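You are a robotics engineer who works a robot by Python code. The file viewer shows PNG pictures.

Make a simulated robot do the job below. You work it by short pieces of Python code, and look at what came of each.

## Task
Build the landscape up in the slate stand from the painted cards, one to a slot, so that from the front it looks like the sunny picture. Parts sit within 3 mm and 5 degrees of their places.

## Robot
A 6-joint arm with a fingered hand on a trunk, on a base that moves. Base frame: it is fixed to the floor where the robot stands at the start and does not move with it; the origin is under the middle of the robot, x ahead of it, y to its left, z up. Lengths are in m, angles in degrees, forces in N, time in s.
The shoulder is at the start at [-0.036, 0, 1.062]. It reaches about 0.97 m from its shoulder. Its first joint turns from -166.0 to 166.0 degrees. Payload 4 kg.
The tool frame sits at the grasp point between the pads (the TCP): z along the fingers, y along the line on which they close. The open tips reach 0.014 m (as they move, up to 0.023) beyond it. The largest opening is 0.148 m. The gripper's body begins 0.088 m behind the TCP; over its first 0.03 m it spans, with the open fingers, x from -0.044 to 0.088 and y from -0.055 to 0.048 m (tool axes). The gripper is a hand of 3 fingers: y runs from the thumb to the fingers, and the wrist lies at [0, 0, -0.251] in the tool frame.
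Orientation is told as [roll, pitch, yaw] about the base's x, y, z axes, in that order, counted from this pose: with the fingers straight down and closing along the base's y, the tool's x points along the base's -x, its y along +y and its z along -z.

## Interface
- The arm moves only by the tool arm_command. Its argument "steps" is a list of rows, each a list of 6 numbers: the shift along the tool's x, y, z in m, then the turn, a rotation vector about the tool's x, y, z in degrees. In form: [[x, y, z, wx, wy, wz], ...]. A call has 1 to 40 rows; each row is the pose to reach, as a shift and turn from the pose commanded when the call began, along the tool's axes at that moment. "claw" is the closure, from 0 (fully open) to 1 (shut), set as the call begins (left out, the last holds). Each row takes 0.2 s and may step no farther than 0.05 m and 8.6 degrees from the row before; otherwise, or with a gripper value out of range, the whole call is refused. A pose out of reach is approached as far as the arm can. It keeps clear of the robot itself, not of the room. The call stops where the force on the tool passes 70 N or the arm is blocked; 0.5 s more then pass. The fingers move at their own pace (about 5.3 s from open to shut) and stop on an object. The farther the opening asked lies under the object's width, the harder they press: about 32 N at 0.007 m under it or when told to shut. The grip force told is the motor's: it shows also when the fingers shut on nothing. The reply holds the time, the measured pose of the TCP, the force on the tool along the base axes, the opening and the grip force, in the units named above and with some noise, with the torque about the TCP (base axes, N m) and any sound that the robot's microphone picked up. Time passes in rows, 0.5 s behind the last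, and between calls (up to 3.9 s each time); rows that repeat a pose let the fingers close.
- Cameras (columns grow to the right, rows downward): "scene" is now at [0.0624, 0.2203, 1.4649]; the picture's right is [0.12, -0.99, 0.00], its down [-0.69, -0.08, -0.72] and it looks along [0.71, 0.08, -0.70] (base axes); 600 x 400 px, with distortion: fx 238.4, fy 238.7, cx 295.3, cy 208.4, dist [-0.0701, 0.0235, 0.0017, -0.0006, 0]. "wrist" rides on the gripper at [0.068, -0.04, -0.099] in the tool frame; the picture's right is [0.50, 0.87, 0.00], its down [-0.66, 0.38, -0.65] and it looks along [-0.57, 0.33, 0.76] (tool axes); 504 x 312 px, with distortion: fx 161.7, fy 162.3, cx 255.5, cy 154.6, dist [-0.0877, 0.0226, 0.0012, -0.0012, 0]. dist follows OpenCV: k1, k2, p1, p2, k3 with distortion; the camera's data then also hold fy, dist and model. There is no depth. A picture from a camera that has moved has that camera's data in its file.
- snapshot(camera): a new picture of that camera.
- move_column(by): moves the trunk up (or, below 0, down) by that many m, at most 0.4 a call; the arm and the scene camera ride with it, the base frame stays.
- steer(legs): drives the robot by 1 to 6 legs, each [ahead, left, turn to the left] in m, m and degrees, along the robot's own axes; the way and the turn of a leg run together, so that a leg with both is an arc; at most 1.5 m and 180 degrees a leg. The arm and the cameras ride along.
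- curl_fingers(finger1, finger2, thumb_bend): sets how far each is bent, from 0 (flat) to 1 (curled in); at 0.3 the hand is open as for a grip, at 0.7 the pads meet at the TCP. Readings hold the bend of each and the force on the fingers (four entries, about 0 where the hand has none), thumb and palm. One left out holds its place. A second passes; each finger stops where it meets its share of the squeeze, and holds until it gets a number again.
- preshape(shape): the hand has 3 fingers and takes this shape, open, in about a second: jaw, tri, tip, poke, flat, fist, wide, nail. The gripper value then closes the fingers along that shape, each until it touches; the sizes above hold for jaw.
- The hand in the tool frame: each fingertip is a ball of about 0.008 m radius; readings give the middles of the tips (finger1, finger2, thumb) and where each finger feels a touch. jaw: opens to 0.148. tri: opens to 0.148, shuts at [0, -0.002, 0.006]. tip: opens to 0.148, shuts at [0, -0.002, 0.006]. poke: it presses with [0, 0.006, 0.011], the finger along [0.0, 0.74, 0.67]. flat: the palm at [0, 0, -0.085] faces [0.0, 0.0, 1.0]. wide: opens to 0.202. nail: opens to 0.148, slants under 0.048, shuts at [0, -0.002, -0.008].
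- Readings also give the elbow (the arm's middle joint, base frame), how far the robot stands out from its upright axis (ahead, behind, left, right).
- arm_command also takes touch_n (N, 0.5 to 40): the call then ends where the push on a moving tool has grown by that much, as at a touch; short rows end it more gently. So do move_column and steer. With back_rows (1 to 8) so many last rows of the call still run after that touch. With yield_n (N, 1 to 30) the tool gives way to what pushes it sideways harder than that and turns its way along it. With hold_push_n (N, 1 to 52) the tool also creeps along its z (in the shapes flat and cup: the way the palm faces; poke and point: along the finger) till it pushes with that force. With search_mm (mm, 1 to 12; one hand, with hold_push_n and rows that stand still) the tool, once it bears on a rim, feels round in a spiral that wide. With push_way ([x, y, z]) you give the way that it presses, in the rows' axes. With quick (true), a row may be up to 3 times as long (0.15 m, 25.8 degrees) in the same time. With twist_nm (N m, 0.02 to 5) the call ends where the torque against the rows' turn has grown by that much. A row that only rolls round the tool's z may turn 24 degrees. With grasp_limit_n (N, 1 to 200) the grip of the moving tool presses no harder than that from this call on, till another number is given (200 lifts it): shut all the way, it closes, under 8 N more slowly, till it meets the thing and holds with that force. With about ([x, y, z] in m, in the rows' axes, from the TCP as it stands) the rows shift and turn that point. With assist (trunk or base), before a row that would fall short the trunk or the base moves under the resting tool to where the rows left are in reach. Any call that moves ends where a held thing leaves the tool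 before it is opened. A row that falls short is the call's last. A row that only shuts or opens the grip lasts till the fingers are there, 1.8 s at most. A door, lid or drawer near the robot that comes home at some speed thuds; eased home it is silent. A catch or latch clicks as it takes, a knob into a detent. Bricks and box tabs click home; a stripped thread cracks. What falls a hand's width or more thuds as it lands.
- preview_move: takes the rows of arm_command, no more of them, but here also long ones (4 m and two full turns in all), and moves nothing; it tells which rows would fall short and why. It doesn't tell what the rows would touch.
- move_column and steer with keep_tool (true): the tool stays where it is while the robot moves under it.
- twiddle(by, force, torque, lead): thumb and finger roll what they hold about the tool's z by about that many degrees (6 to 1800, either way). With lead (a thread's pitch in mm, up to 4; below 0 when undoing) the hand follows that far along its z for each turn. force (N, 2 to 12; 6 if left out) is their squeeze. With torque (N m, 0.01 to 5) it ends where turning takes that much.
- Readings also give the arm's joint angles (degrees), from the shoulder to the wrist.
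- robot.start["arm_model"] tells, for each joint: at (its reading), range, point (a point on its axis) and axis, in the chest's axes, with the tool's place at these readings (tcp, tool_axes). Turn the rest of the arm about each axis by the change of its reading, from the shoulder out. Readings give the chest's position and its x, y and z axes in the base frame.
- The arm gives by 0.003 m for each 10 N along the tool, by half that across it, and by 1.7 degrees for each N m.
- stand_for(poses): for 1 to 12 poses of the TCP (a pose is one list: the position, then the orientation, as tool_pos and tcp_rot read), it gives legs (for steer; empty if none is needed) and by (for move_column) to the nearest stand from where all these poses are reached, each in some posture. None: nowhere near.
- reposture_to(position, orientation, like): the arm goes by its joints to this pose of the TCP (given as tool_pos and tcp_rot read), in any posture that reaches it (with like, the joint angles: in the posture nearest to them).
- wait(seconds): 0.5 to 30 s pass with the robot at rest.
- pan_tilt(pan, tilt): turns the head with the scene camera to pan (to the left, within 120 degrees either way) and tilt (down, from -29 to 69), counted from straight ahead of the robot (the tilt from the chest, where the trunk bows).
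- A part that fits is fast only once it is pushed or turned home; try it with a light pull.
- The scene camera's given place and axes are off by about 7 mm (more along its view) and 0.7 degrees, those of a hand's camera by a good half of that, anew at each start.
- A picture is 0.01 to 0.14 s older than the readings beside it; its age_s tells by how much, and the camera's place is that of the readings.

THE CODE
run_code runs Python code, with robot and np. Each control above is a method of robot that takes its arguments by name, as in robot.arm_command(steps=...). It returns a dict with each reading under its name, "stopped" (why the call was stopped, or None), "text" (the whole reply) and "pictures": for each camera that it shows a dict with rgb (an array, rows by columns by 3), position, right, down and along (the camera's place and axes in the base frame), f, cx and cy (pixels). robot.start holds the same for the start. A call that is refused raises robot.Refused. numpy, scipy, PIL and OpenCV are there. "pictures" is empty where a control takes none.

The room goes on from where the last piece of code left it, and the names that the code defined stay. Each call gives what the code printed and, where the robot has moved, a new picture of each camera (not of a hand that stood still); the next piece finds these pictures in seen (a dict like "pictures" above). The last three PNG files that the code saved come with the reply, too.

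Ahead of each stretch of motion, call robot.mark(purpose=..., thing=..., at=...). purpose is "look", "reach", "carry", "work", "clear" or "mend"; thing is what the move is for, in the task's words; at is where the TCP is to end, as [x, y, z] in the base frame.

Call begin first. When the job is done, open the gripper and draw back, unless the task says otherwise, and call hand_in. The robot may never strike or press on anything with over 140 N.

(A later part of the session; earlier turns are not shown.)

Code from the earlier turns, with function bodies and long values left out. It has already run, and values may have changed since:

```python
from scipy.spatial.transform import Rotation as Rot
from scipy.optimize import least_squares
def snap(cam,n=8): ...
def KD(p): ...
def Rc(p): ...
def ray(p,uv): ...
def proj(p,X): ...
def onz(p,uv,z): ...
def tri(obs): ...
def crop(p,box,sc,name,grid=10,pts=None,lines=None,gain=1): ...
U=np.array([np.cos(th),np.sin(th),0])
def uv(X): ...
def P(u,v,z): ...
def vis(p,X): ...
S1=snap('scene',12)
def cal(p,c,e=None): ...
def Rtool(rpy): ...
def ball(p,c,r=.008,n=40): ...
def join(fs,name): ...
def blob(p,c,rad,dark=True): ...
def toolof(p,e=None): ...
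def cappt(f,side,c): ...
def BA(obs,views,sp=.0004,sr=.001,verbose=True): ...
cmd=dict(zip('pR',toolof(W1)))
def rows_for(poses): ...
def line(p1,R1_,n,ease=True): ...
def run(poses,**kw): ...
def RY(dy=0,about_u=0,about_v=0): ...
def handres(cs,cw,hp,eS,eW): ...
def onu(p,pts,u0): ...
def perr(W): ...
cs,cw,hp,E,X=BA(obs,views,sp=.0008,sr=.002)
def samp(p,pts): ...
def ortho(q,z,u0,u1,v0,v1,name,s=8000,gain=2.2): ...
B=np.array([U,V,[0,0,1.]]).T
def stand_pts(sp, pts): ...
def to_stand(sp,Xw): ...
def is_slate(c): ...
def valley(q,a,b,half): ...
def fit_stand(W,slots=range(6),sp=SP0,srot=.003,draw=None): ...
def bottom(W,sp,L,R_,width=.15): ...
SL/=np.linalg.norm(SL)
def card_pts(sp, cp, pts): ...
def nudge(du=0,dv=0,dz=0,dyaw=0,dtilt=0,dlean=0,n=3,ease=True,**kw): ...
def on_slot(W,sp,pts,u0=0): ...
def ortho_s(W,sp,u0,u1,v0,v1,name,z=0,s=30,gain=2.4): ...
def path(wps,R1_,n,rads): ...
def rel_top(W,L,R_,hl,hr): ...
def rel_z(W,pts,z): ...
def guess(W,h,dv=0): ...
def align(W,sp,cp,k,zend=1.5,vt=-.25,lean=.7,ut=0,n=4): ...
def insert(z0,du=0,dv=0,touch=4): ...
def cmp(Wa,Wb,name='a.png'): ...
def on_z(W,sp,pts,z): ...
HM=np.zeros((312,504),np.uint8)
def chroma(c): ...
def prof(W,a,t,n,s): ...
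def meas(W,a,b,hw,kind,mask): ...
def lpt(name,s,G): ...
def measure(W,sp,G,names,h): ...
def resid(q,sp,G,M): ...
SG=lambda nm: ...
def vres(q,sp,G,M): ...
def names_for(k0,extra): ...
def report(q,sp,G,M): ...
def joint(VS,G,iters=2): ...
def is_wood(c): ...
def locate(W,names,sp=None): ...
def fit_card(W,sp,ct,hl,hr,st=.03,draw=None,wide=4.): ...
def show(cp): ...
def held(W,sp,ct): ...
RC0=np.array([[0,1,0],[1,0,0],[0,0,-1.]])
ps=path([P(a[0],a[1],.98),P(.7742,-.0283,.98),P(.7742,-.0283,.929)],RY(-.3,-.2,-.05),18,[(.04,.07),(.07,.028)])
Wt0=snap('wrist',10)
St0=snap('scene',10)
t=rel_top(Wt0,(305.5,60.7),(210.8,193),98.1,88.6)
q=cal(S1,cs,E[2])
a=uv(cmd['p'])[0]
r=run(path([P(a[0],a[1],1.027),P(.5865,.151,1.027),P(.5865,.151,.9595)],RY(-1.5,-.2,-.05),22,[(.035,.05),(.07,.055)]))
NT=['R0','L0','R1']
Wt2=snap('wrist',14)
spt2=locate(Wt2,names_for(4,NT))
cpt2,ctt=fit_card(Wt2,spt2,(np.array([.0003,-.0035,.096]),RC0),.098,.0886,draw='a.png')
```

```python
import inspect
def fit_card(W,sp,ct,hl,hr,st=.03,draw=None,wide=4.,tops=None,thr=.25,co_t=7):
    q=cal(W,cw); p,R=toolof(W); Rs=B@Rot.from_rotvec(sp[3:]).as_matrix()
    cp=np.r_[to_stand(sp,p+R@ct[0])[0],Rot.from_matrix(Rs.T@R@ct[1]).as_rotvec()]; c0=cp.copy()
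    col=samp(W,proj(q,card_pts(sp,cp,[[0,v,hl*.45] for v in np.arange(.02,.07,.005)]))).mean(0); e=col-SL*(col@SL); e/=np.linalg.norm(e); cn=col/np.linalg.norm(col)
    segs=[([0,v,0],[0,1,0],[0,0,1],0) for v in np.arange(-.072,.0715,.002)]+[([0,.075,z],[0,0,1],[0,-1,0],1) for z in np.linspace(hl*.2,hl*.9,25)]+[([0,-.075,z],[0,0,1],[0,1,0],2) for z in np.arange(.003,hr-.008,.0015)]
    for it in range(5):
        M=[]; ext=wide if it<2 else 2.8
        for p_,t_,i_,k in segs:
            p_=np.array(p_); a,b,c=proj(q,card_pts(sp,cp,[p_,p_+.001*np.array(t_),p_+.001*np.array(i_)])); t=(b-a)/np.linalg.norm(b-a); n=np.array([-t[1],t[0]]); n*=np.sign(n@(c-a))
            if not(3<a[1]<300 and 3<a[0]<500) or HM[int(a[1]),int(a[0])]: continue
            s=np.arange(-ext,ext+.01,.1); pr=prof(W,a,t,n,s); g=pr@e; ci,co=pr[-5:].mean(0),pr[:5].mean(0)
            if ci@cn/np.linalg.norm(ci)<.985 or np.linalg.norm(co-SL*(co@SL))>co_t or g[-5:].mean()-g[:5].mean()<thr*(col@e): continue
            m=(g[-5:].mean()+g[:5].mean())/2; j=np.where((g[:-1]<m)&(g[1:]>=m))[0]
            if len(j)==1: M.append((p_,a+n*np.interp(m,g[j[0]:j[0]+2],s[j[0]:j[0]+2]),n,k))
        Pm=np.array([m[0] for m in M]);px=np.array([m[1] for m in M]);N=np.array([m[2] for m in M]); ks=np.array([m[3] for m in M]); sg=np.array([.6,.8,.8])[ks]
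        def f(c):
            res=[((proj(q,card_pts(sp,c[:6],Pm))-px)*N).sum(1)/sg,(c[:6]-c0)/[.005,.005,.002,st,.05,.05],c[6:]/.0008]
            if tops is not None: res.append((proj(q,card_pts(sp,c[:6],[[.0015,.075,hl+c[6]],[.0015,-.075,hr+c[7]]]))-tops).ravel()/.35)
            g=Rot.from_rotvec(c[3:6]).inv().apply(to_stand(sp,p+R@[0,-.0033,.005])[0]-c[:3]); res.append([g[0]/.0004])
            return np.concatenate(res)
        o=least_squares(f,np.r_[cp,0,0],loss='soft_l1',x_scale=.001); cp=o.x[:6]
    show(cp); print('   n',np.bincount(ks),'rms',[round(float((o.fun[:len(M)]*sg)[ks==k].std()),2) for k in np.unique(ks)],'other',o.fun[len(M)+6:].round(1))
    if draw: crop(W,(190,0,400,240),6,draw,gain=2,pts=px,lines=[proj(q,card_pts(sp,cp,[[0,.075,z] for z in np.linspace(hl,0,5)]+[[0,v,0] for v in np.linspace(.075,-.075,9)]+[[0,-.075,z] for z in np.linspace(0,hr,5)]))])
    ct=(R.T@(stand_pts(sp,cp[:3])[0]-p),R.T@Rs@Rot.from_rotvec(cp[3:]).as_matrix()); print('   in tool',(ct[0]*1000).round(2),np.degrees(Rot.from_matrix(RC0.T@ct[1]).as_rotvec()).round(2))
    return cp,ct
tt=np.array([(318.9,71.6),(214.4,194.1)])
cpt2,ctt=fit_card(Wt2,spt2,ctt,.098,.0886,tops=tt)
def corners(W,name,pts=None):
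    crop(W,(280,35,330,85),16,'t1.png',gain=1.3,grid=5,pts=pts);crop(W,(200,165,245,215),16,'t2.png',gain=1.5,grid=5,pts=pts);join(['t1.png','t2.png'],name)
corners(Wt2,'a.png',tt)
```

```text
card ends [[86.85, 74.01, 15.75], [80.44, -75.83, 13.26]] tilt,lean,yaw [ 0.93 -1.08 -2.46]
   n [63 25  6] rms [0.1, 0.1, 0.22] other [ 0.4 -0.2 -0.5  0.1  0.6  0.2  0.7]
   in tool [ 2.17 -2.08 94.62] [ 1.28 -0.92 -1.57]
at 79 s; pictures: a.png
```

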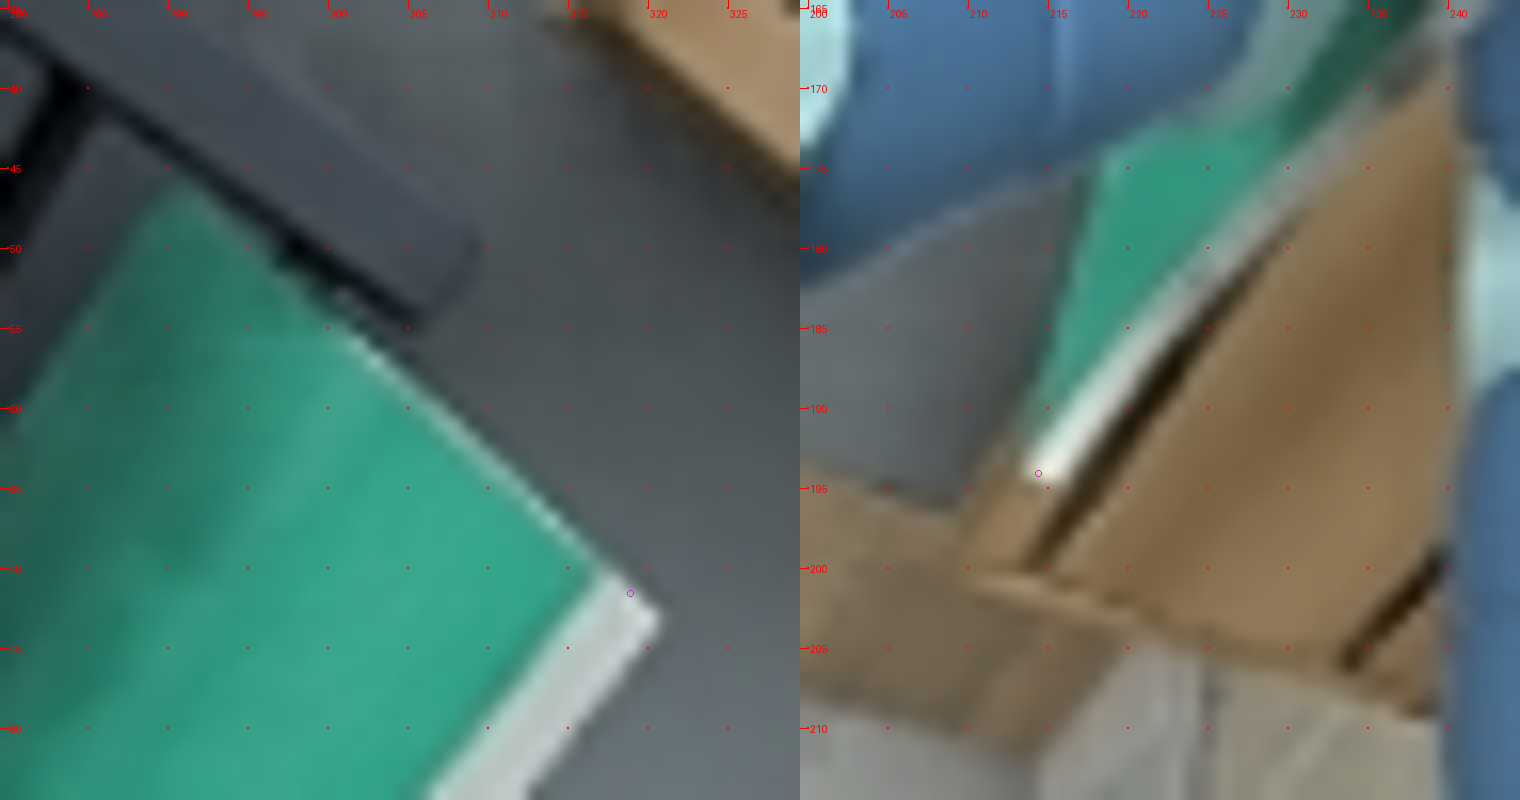

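```python
r=align(Wt2,spt2,cpt2,4,zend=2.5,ut=-.1)
Wt3=snap('wrist',14); perr(Wt3); spt3=locate(Wt3,names_for(5,NT)); held(Wt3,spt3,ctt)
def track(Wa,Wb,pts,win=7):
    out=[]
    for p_ in pts:
        g=np.stack(np.meshgrid(np.arange(-4,4.1,.5),np.arange(-4,4.1,.5)),-1).reshape(-1,2); A=samp(Wa,p_+g).min(1); w=np.clip(A-np.percentile(A,55),0,None)
        from scipy.ndimage import gaussian_filter
        w=gaussian_filter(w.reshape(17,17),2).ravel(); w/=w.max(); samp(Wb,[(0,0)])
        o=least_squares(lambda x:w*(samp(Wb,p_+g+x[:2]).min(1)*x[2]+x[3]-A),[0,0,1,0.]); out.append(p_+o.x[:2])
    print('corner shift',(np.array(out)-pts).round(2).tolist()); return np.array(out)
tt3=track(Wt2,Wt3,tt); cpt3,ctt3=fit_card(Wt3,spt3,ctt,.098,.0886,tops=tt3)
ortho_s(Wt3,spt3,68,96,-70,84,'a.png',s=11,gain=3.5); corners(Wt3,'b.png',tt3)
```

```text
move mm [ -2.4587   2.1695 -11.9746] deg [-0.9269  0.7589  2.4596]
t 80.1 stop None uv [0.5847 0.1524 0.9478] rot [-0.5, -0.9, -74.8] F [0.0, -0.4, -0.9] M [-0.03, -0.02, 0.0] w 0.0012 gf 19.9 [19.4, 20.4, 0.2, 0.0, 22.3, 0.1]
cam tool [0.5848 0.1525 0.9483] cmd [0.584  0.1532 0.9475] rot err(u,v,z) [ 0.3275 -0.0468 -0.06  ]
[503.32 153.58 850.98] [ 0.12  0.03 -0.4 ] {'gl': (11, -0.0), 'lgap': (13, 0.03), 'table': (41, 0.01), 'pic': (19, -0.02), 'R0': (4, 0.04), 'L0': (6, -0.03), 'R1': (2, 0.01)}
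tool [[81.45 -0.31 97.39]]
card ends [[80.18, 75.25, 3.25], [79.49, -74.74, 2.31]] tilt,lean,yaw [ 0.36 -0.31 -0.26]
corner shift [[0.3, 0.59], [0.04, -0.63]]
card ends [[79.95, 75.84, 4.04], [79.3, -74.14, 1.98]] tilt,lean,yaw [ 0.79 -0.23 -0.25]
   n [63 25  6] rms [0.15, 0.11, 0.24] other [ 0.6 -0.7 -0.8  0.2  0.6  0.5  0.9]
   in tool [ 2.76 -2.28 94.38] [ 1.71 -0.85 -1.55]
at 80 s; pictures: scene, wrist, a.png, b.png
```

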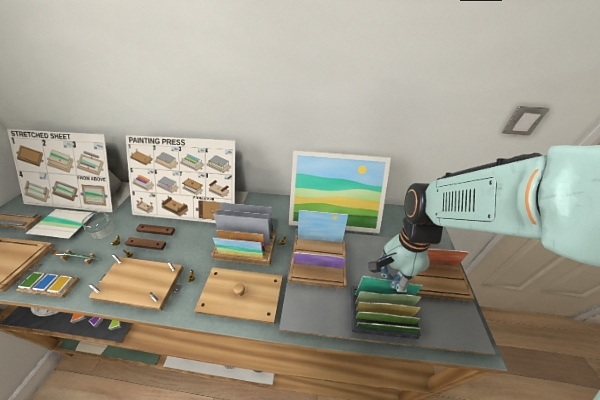

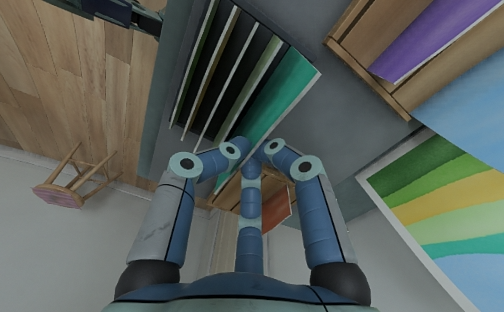

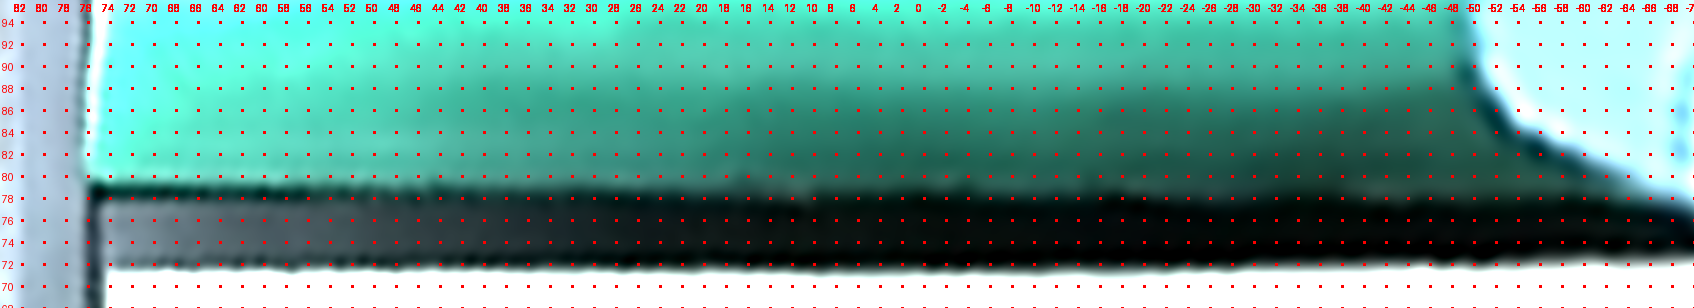

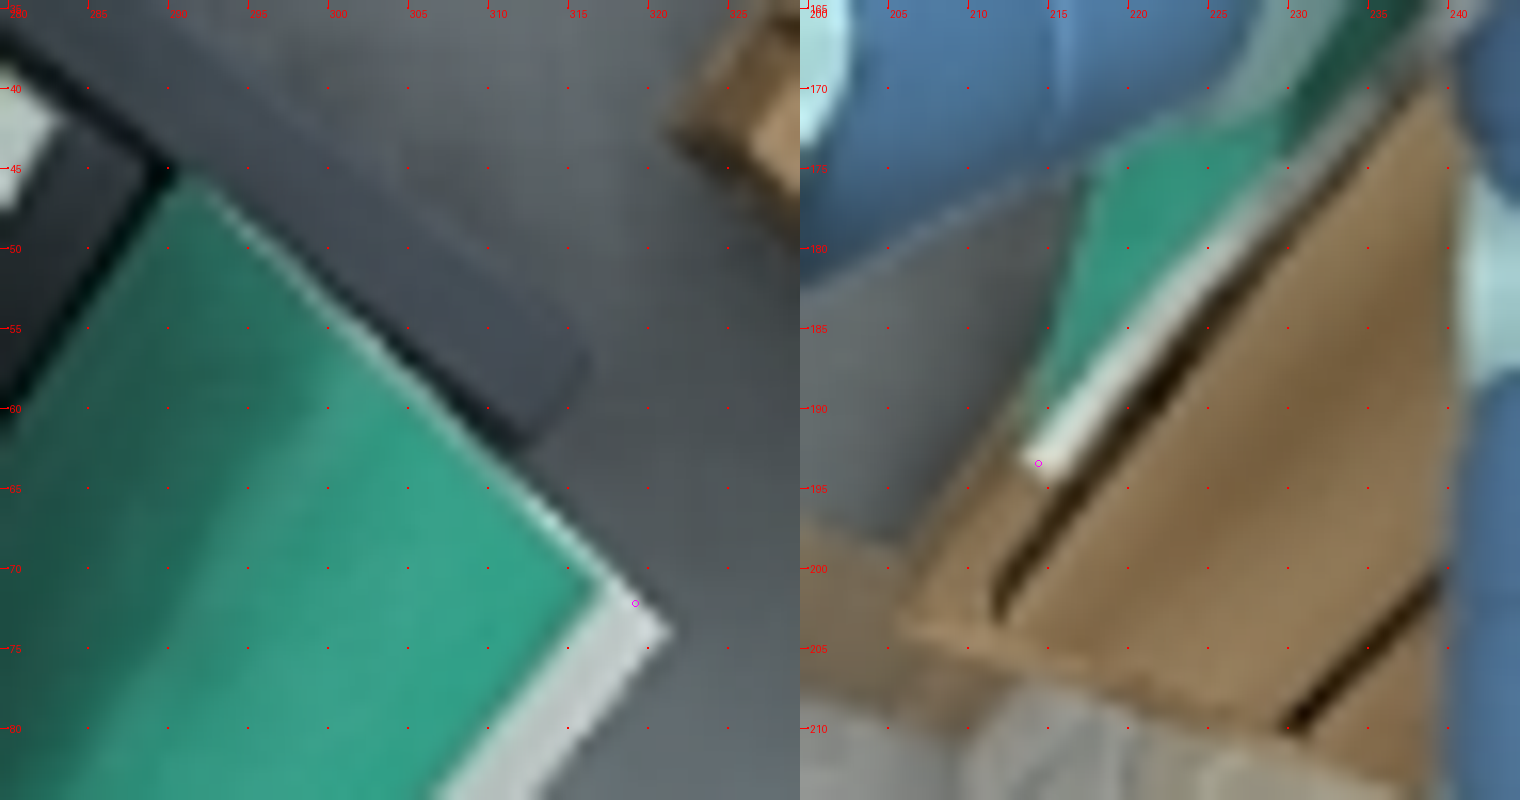

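```python
def trim(du,dv,dz,tilt=0,yaw=0):
    p0=cmd['p'].copy(); d=B@np.array([du,dv,dz])/1000; f=lambda y:Rot.from_rotvec(B@np.radians([tilt,0,y])).as_matrix()@cmd['R']
    y1=yaw+.6*np.sign(yaw) if .1<abs(yaw)<.52 else yaw
    return run([(p0+d*.6,f(y1)),(p0+d,f(yaw)),(p0+d,f(yaw))])
r=trim(.3,0,-1.3,tilt=-.65,yaw=.22)
Wt4=snap('wrist',14); perr(Wt4); spt4=locate(Wt4,names_for(5,NT)); held(Wt4,spt4,ctt3)
tt4=track(Wt3,Wt4,tt3); cpt4,ctt4=fit_card(Wt4,spt4,ctt3,.098,.0886,tops=tt4)
ortho_s(Wt4,spt4,68,96,-70,84,'a.png',s=11,gain=3.5)
```

```text
t 80.8 stop None uv [0.5852 0.1535 0.9466] rot [-0.6, -1.4, -74.3] F [0.0, -1.4, -0.4] M [0.0, -0.03, 0.0] w 0.0012 gf 20.5 [19.3, 20.3, 0.0, 0.0, 22.4, 0.0]
cam tool [0.5853 0.1524 0.9466] cmd [0.5843 0.1532 0.9462] rot err(u,v,z) [ 0.5144 -0.122   0.241 ]
[503.26 153.9  850.47] [ 0.12  0.02 -0.36] {'gl': (11, -0.02), 'gr': (2, -0.04), 'lgap': (13, 0.05), 'table': (40, -0.01), 'pic': (19, 0.01), 'R0': (4, 0.08), 'L0': (6, -0.01), 'R1': (3, 0.02)}
tool [[81.98 -0.75 96.21]]
card ends [[79.97, 74.63, 2.24], [80.56, -75.37, 1.4]] tilt,lean,yaw [ 0.32 -0.3   0.23]
corner shift [[0.05, 0.33], [-0.07, -0.17]]
card ends [[79.84, 74.91, 2.79], [80.62, -75.08, 1.42]] tilt,lean,yaw [ 0.53 -0.32  0.3 ]
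   n [63 25  6] rms [0.14, 0.08, 0.12] other [ 0.8 -0.9 -0.8  0.1  1.   0.7  1. ]
   in tool [ 3.03 -2.31 94.09] [ 1.92 -0.87 -1.48]
at 81 s; pictures: scene, wrist, a.png
```

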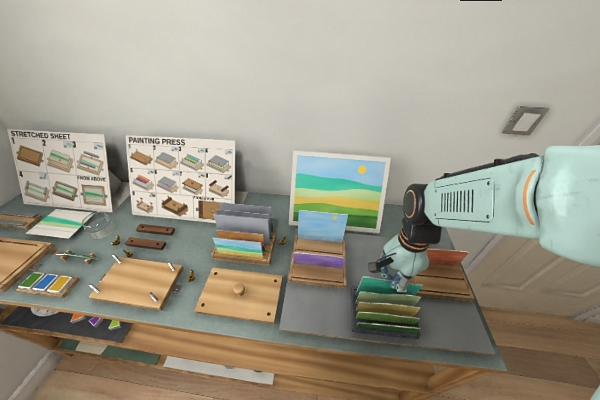

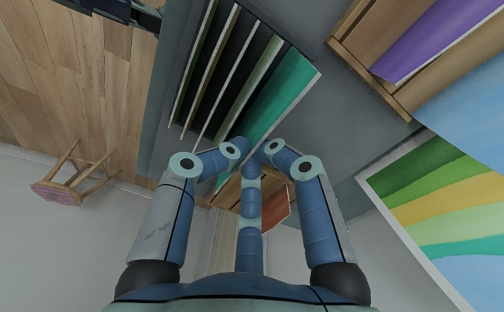

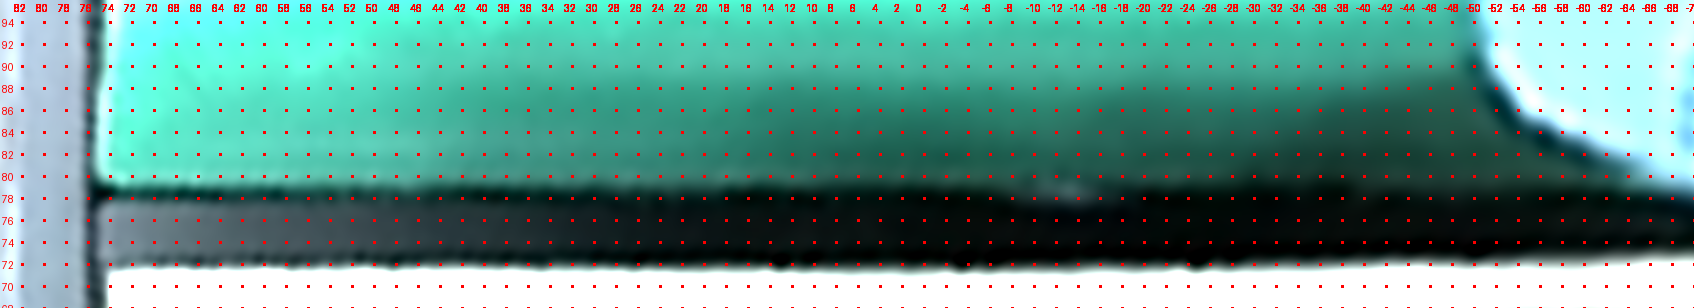

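```python
def insert(z0,du=0,dv=0,touch=4):
    p0=cmd['p'].copy(); zs=[.3,1,2,3,4.5,6.5,8.5,10.5,z0+11,z0+12.2,z0+13.5]
    r=run([(p0+B@np.array([du,dv,-z])/1000,cmd['R']) for z in zs],touch_n=touch)
    if r['stopped']: cmd['p'][2]=r['tool_pos'][2]
    return r
r=insert(1.5,du=-.45,dv=-.2)
Wt5=snap('wrist',10); perr(Wt5); spt5=locate(Wt5,names_for(5,NT)); held(Wt5,spt5,ctt4); tt5=track(Wt4,Wt5,tt4); cmp(Wt4,Wt5)
```

```text
t 83.7 stop stopped in row 11: the force on the tool changed by as much as was asked; the commanded pose now lies on the row's line, as far along as the tool got uv [0.5843 0.1543 0.9323] rot [-0.4, -1.7, -74.6] F [-1.3, 0.1, 0.6] M [-0.01, 0.0, -0.01] w 0.0017 gf 20.1 [20.0, 20.1, 0.0, 0.0, 23.0, 0.0]
cam tool [0.5857 0.152  0.9336] cmd [0.5839 0.153  0.9323] rot err(u,v,z) [ 0.0309 -0.2299 -0.1545]
[503.73 153.12 850.56] [-0.04 -0.03 -0.42] {'gl': (10, 0.02), 'gr': (3, 0.05), 'lgap': (13, -0.07), 'table': (41, -0.01), 'pic': (19, -0.0), 'R0': (6, 0.0), 'L0': (6, 0.0), 'R1': (3, -0.17)}
tool [[81.97 -0.6  83.01]]
card ends [[80.37, 74.55, -10.83], [80.27, -75.45, -11.37]] tilt,lean,yaw [ 0.2  -0.38 -0.04]
corner shift [[-0.89, -0.47], [0.0, 0.45]]
at 84 s; pictures: scene, wrist, a.png
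```

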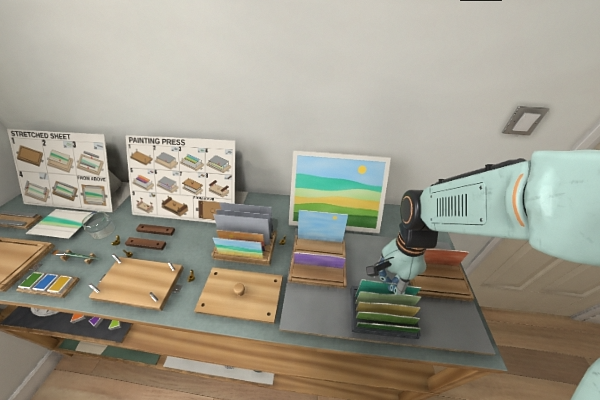

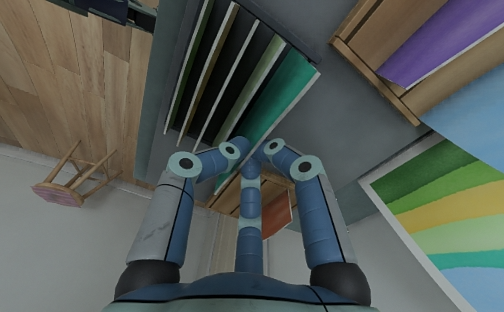

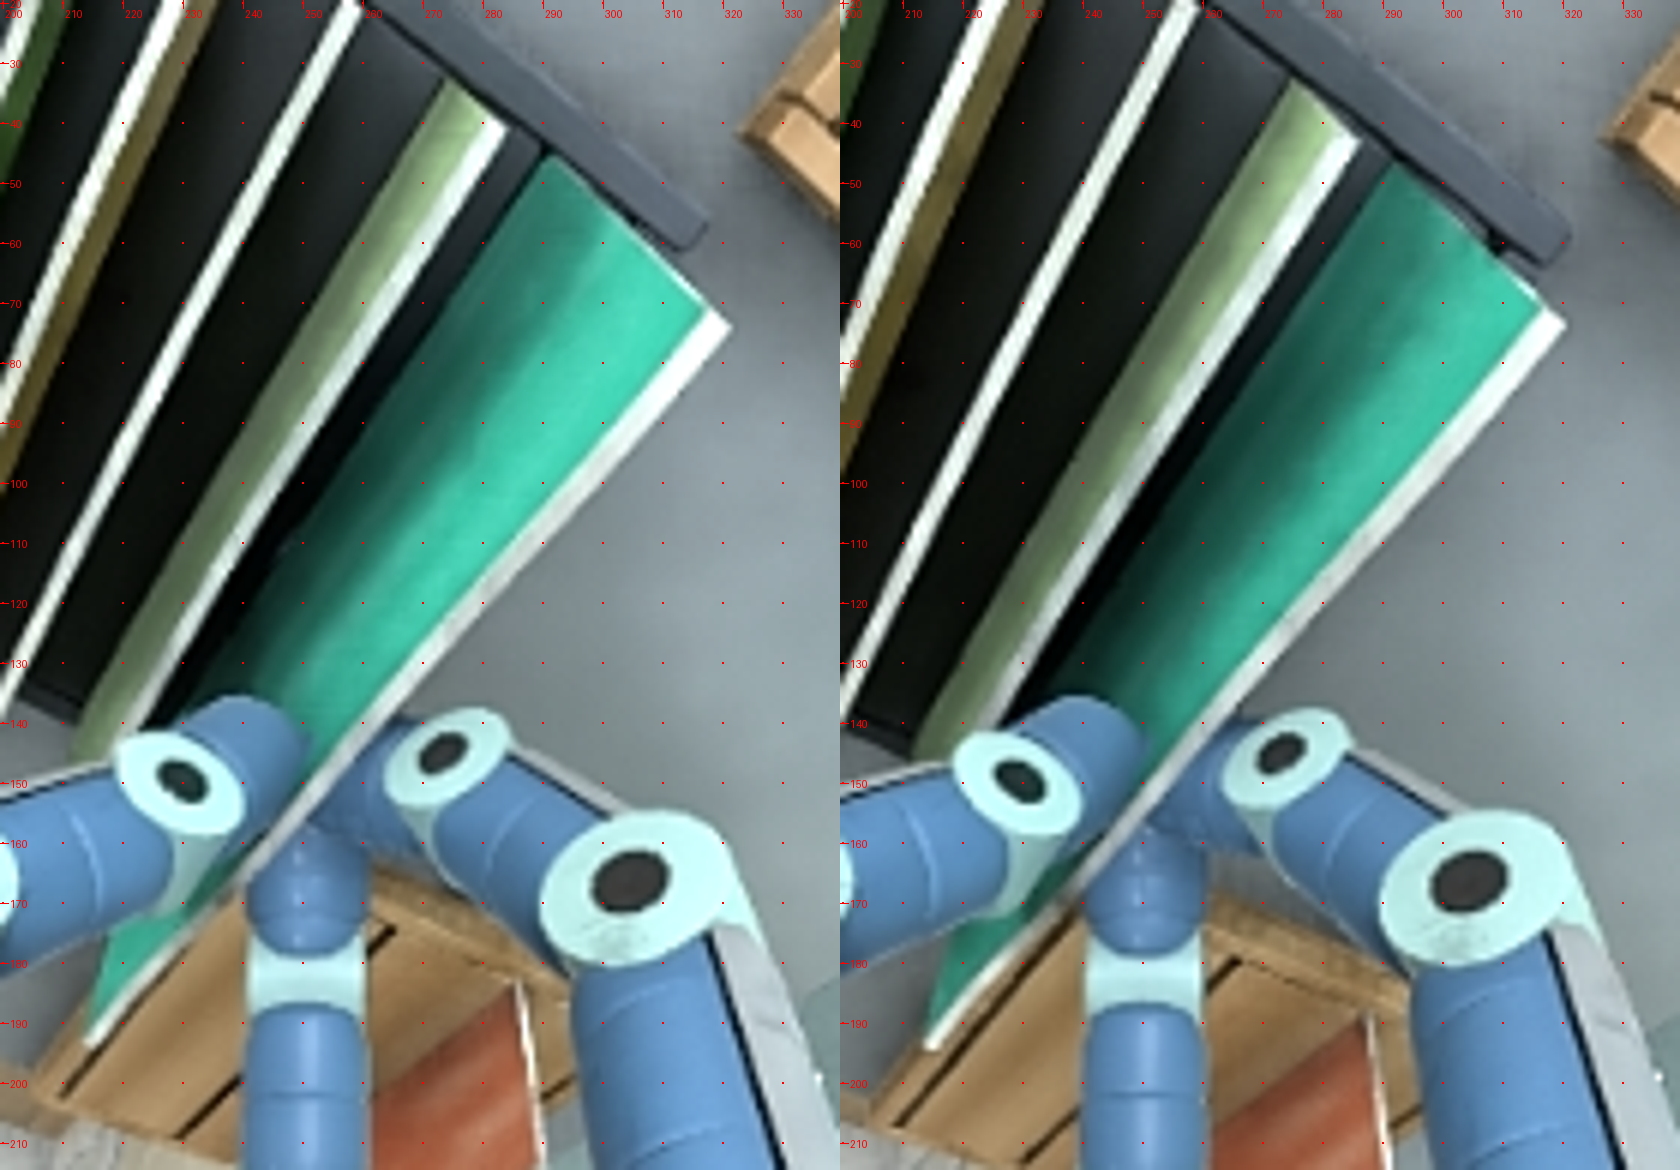

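```python
cmd['p'][2]=.933
robot.mark(purpose='clear',thing='teal card',at=P(.584,.153,.96))
r=run([(cmd['p'],cmd['R'])],claw=.88)
robot.mark(purpose='reach',thing='sky card',at=P(.784,.3343,.9643))
a=uv(cmd['p'])[0]
r=run(path([P(a[0],a[1],1.012),P(.784,.3343,1.012),P(.784,.3343,.9635)],RY(-.3,-.2,-.05),18,[(.055,.07),(.07,.025)]),claw=.81)
Ws0=snap('wrist',10); perr(Ws0)
crop(Ws0,(130,0,420,240),5,'a.png',gain=1.4)
print(robot.preview_move(steps=rows_for([(P(.7755,.3343,1.048),cmd['R']),(P(.6065,.155,1.048),cmd['R'])]))['text'])
```

```text
t 84.8 stop None uv [0.5843 0.1542 0.932 ] rot [-0.3, -1.6, -74.7] F [0.6, -0.5, 0.2] M [-0.01, -0.02, 0.0] w 0.0183 gf 0.1 [0.0, 0.1, 0.0, 0.0, 0.0, 0.0]
t 89.0 stop None uv [0.7839 0.3344 0.9646] rot [0.3, -0.1, -76.2] F [-0.3, -0.9, -0.2] M [0.01, 0.02, -0.01] w 0.0284 gf 0.0 [0.0, 0.0, 0.0, 0.0, 0.0, 0.1]
cam tool [0.7849 0.3342 0.9635] cmd [0.784  0.3343 0.9635] rot err(u,v,z) [ 0.1515 -0.1848 -0.2   ]
every row is in reach
fingertips at the last pose, as now bent (base frame): [[0.556, 0.321, 1.042], [0.565, 0.284, 1.042], [0.528, 0.294, 1.041]]
at 89 s; pictures: scene, wrist, a.png
```

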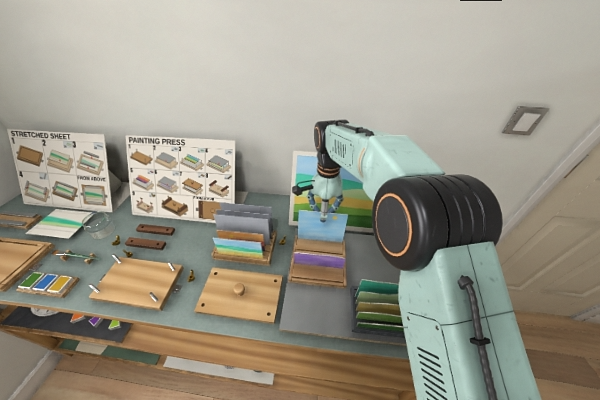

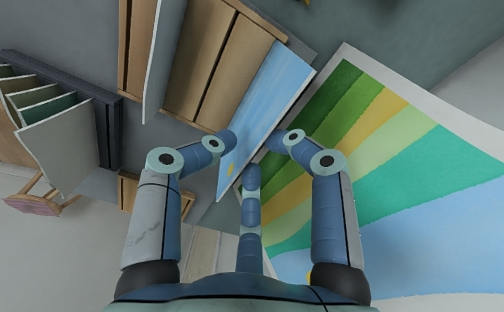

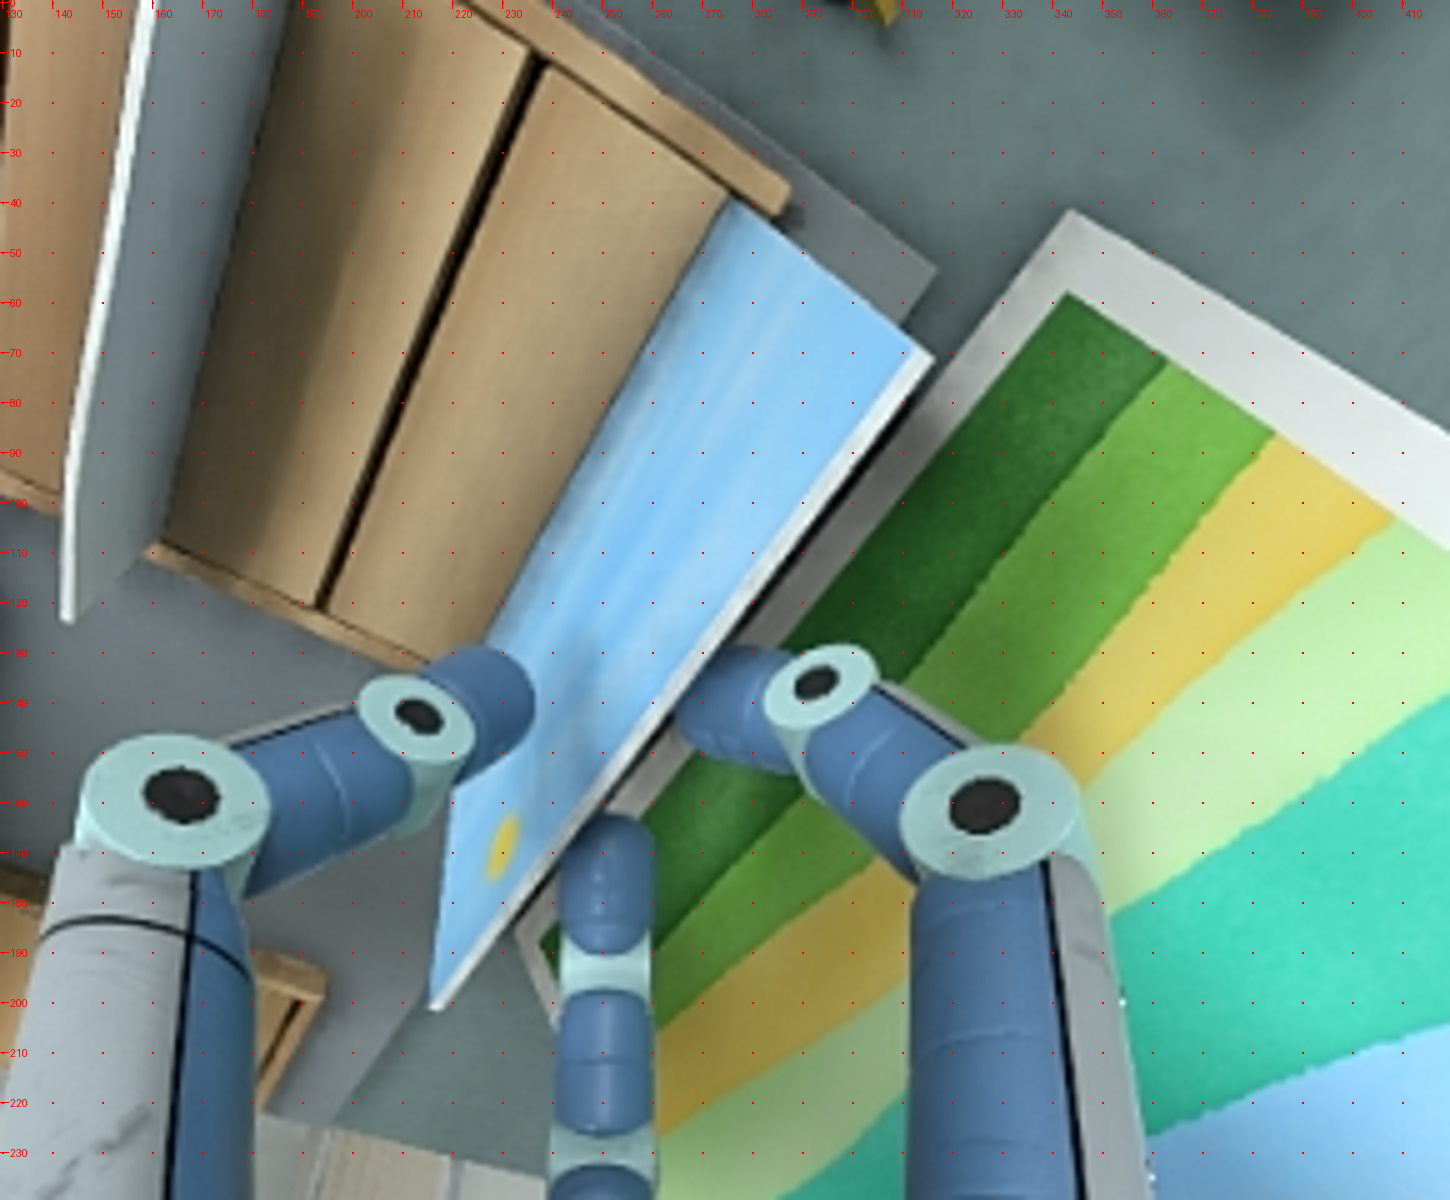

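```python
t=rel_top(Ws0,(314.7,69.8),(216.5,201.3),130,130); print(t)
print('slot front edges',rel_z(Ws0,[(275.3,38.3),(227,127)],t[0,2]-130+9), 'slot3',rel_z(Ws0,[(237,11),(194,121)],t[0,2]-130+9))
```

```text
[[  0.3866  74.3326  -0.5956]
 [ -0.8046 -75.6626  -0.5956]]
slot front edges [[ -12.0666   74.4558 -121.5956]
 [ -12.1767  -60.676  -121.5956]] slot3 [[ -60.6805   75.1213 -121.5956]
 [ -60.9852  -75.7479 -121.5956]]
at 89 s; pictures: none, as the robot has not moved
```

```python
p0=cmd['p'].copy()
r=run([(p0+U*d/1000,cmd['R']) for d in(-2.5,-6,-8.6,-8.6,-8.6,-8.6,-8.6,-8.6)],claw=1.0); print(r['fingertips'],r.get('touch'))
assert r['grasp_force']>15 and r['finger forces'][4]>10 and np.linalg.norm(r['force'])<3
robot.mark(purpose='carry',thing='sky card',at=P(.6035,.153,.967))
a=uv(cmd['p'])[0]
r=run(path([P(a[0],a[1],1.046),P(.607,.1555,1.046),P(.607,.1555,.9935)],RY(-1.0,-.2,-.05),21,[(.05,.07),(.08,.045)]))
print(r['fingertips'],r.get('touch'))
NS=['R0','L0','R1','L2','L3']
Ws2=snap('wrist',16); perr(Ws2); sps2=locate(Ws2,names_for(5,NS))
crop(Ws2,(130,0,420,240),5,'a.png',gain=1.8); corners(Ws2,'b.png')
```

```text
t 90.9 stop None uv [0.7756 0.334  0.9626] rot [0.3, -0.2, -76.1] F [0.0, -0.3, -0.4] M [0.02, 0.03, 0.03] w 0.0007 gf 19.8 [0.1, 0.0, 0.0, 0.0, 18.5, 0.0]
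[[0.0048, 0.0037, 0.005], [-0.006, 0.0042, 0.0053], [0.0003, -0.0076, 0.0062]] [None, None, [0.0, -0.004, 0.0057]]
t 95.4 stop None uv [0.6066 0.1566 0.9941] rot [0.1, 0.1, -76.7] F [-0.5, 0.0, -0.7] M [0.03, -0.02, 0.01] w 0.0007 gf 20.5 [0.0, 0.0, 0.0, 0.1, 18.5, 0.0]
[[0.0048, 0.0037, 0.005], [-0.006, 0.0042, 0.0053], [0.0003, -0.0076, 0.0062]] [None, None, [0.0003, -0.0045, 0.0061]]
cam tool [0.6069 0.1536 0.9934] cmd [0.607  0.1555 0.9935] rot err(u,v,z) [ 0.1827  0.1511 -0.0022]
[502.79 152.52 850.38] [ 0.13  0.08 -0.43] {'gl': (15, -0.01), 'gr': (3, -0.13), 'lgap': (13, -0.06), 'table': (41, -0.04), 'pic': (31, 0.05), 'L0': (4, 0.32), 'R1': (3, 0.0), 'L2': (16, -0.02), 'L3': (21, -0.1)}
tool [[103.86   2.18 143.11]]
at 95 s; pictures: scene, wrist, a.png, b.png
```

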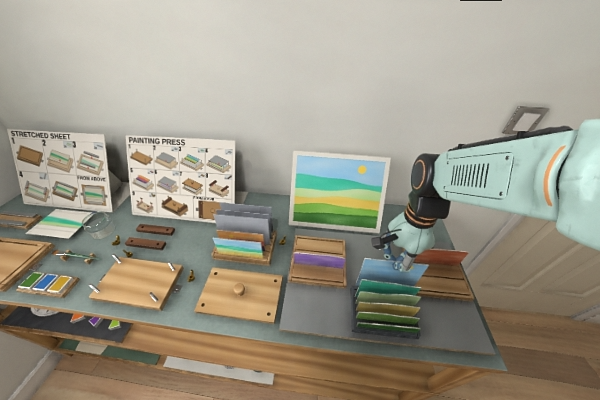

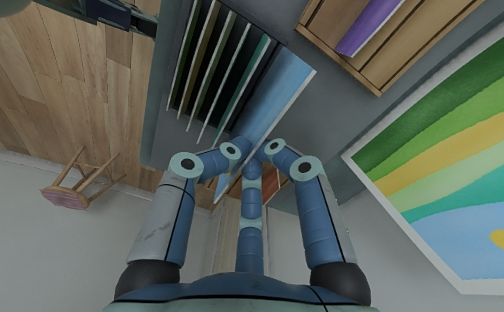

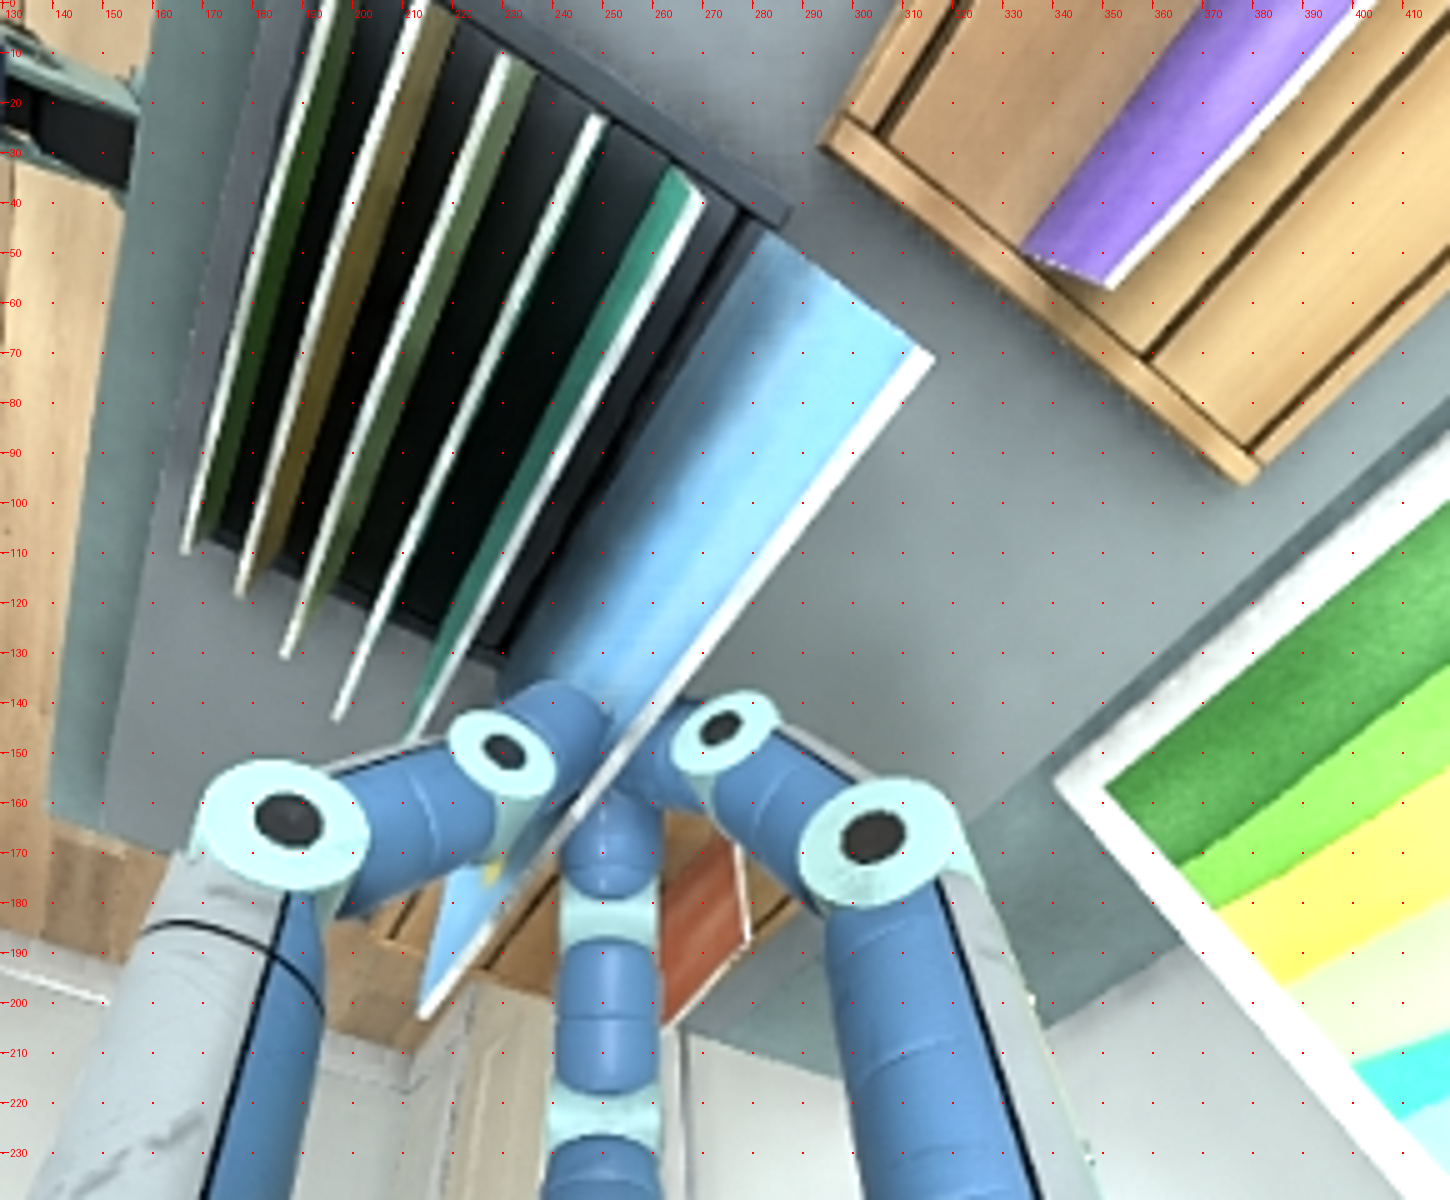

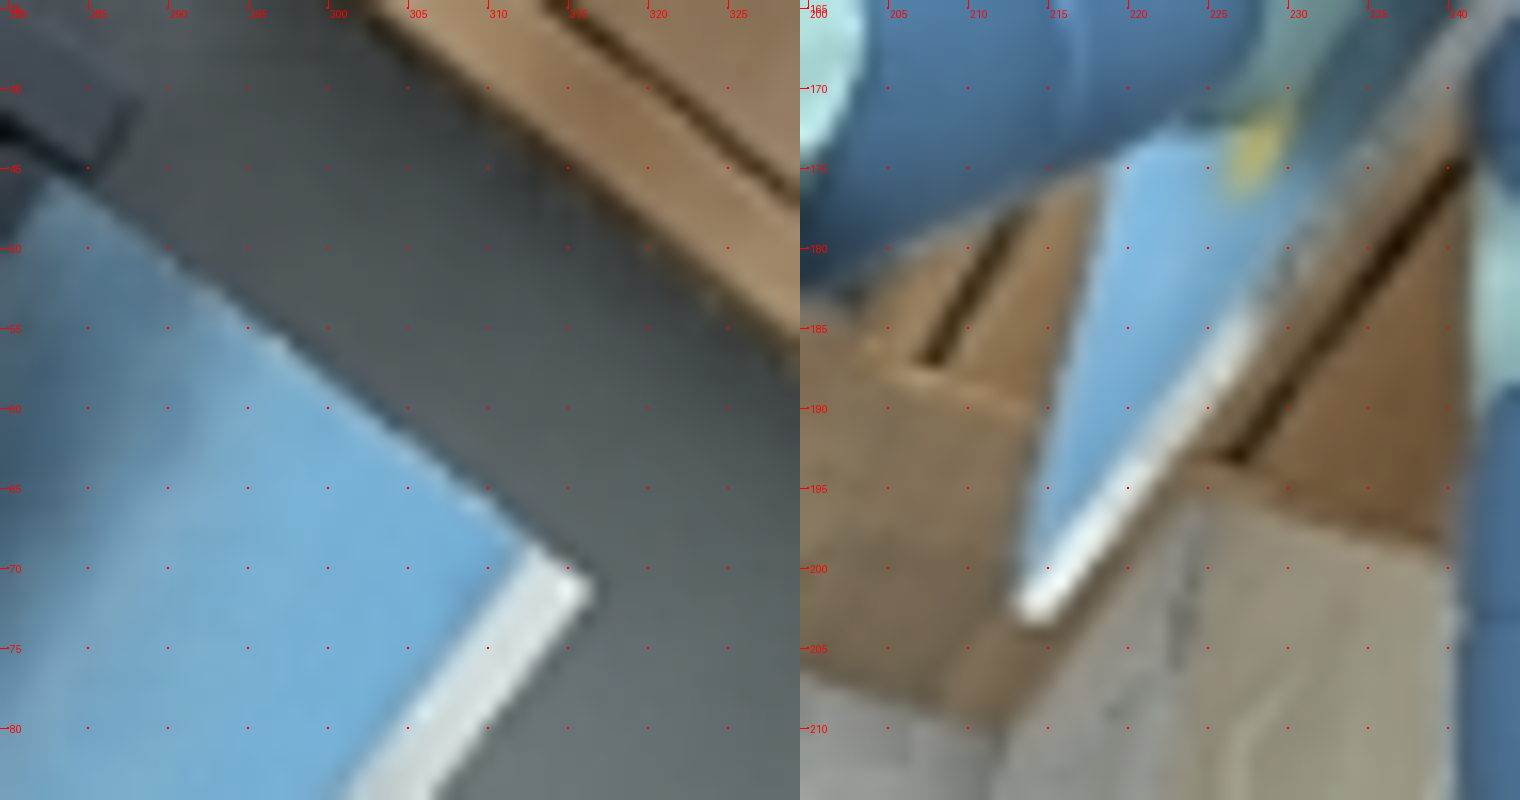

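```python
ts=np.array([(314.6,69.7),(214.1,203.2)])
cps2,cts=fit_card(Ws2,sps2,(np.array([-.0006,-.0035,.130]),RC0),.130,.130,tops=ts,thr=.15,draw='a.png')
ortho_s(Ws2,sps2,88,116,-84,84,'b.png',s=10,gain=4.5)
def uprof(W,sp,v0,v1,us):
    q=cal(W,cw); return np.mean([samp(W,proj(q,stand_pts(sp,np.c_[us,0*us+v,0*us]/1000))) for v in np.arange(v0,v1,.5)],0)
us=np.arange(96,110,.5)
print(us)
for v0,v1 in((50,72),(0,40),(-70,-30)): print(uprof(Ws2,sps2,v0,v1,us).mean(1).round(0))
```

```text
card ends [[104.75, 74.87, 14.19], [102.55, -75.11, 16.02]] tilt,lean,yaw [-0.7  -0.69 -0.84]
   n [72 25] rms [0.14, 0.13] other [ 0.7 -0.3 -0.8  0.1  0.4  0.3 -0.3]
   in tool [ -1.98  -1.63 128.02] [-0.56 -0.71 -0.27]
[ 96.   96.5  97.   97.5  98.   98.5  99.   99.5 100.  100.5 101.  101.5 102.  102.5 103.  103.5 104.  104.5 105.  105.5 106.  106.5 107.  107.5
 108.  108.5 109.  109.5]
[40. 40. 37. 30. 19.  9.  4.  5. 10. 14. 19. 24. 31. 36. 39. 39. 37. 36. 36. 41. 50. 60. 68. 72. 73. 72. 72. 71.]
[20. 21. 20. 18. 13.  8.  4.  4.  5.  7. 10. 13. 17. 20. 23. 23. 23. 25. 30. 37. 44. 48. 49. 49. 49. 49. 49. 50.]
[21. 21. 20. 17. 13.  8.  4.  2.  2.  3.  5.  7. 10. 13. 17. 21. 24. 27. 29. 31. 31. 32. 32. 33. 34. 34. 35. 36.]
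at 95 s; pictures: a.png, b.png
```

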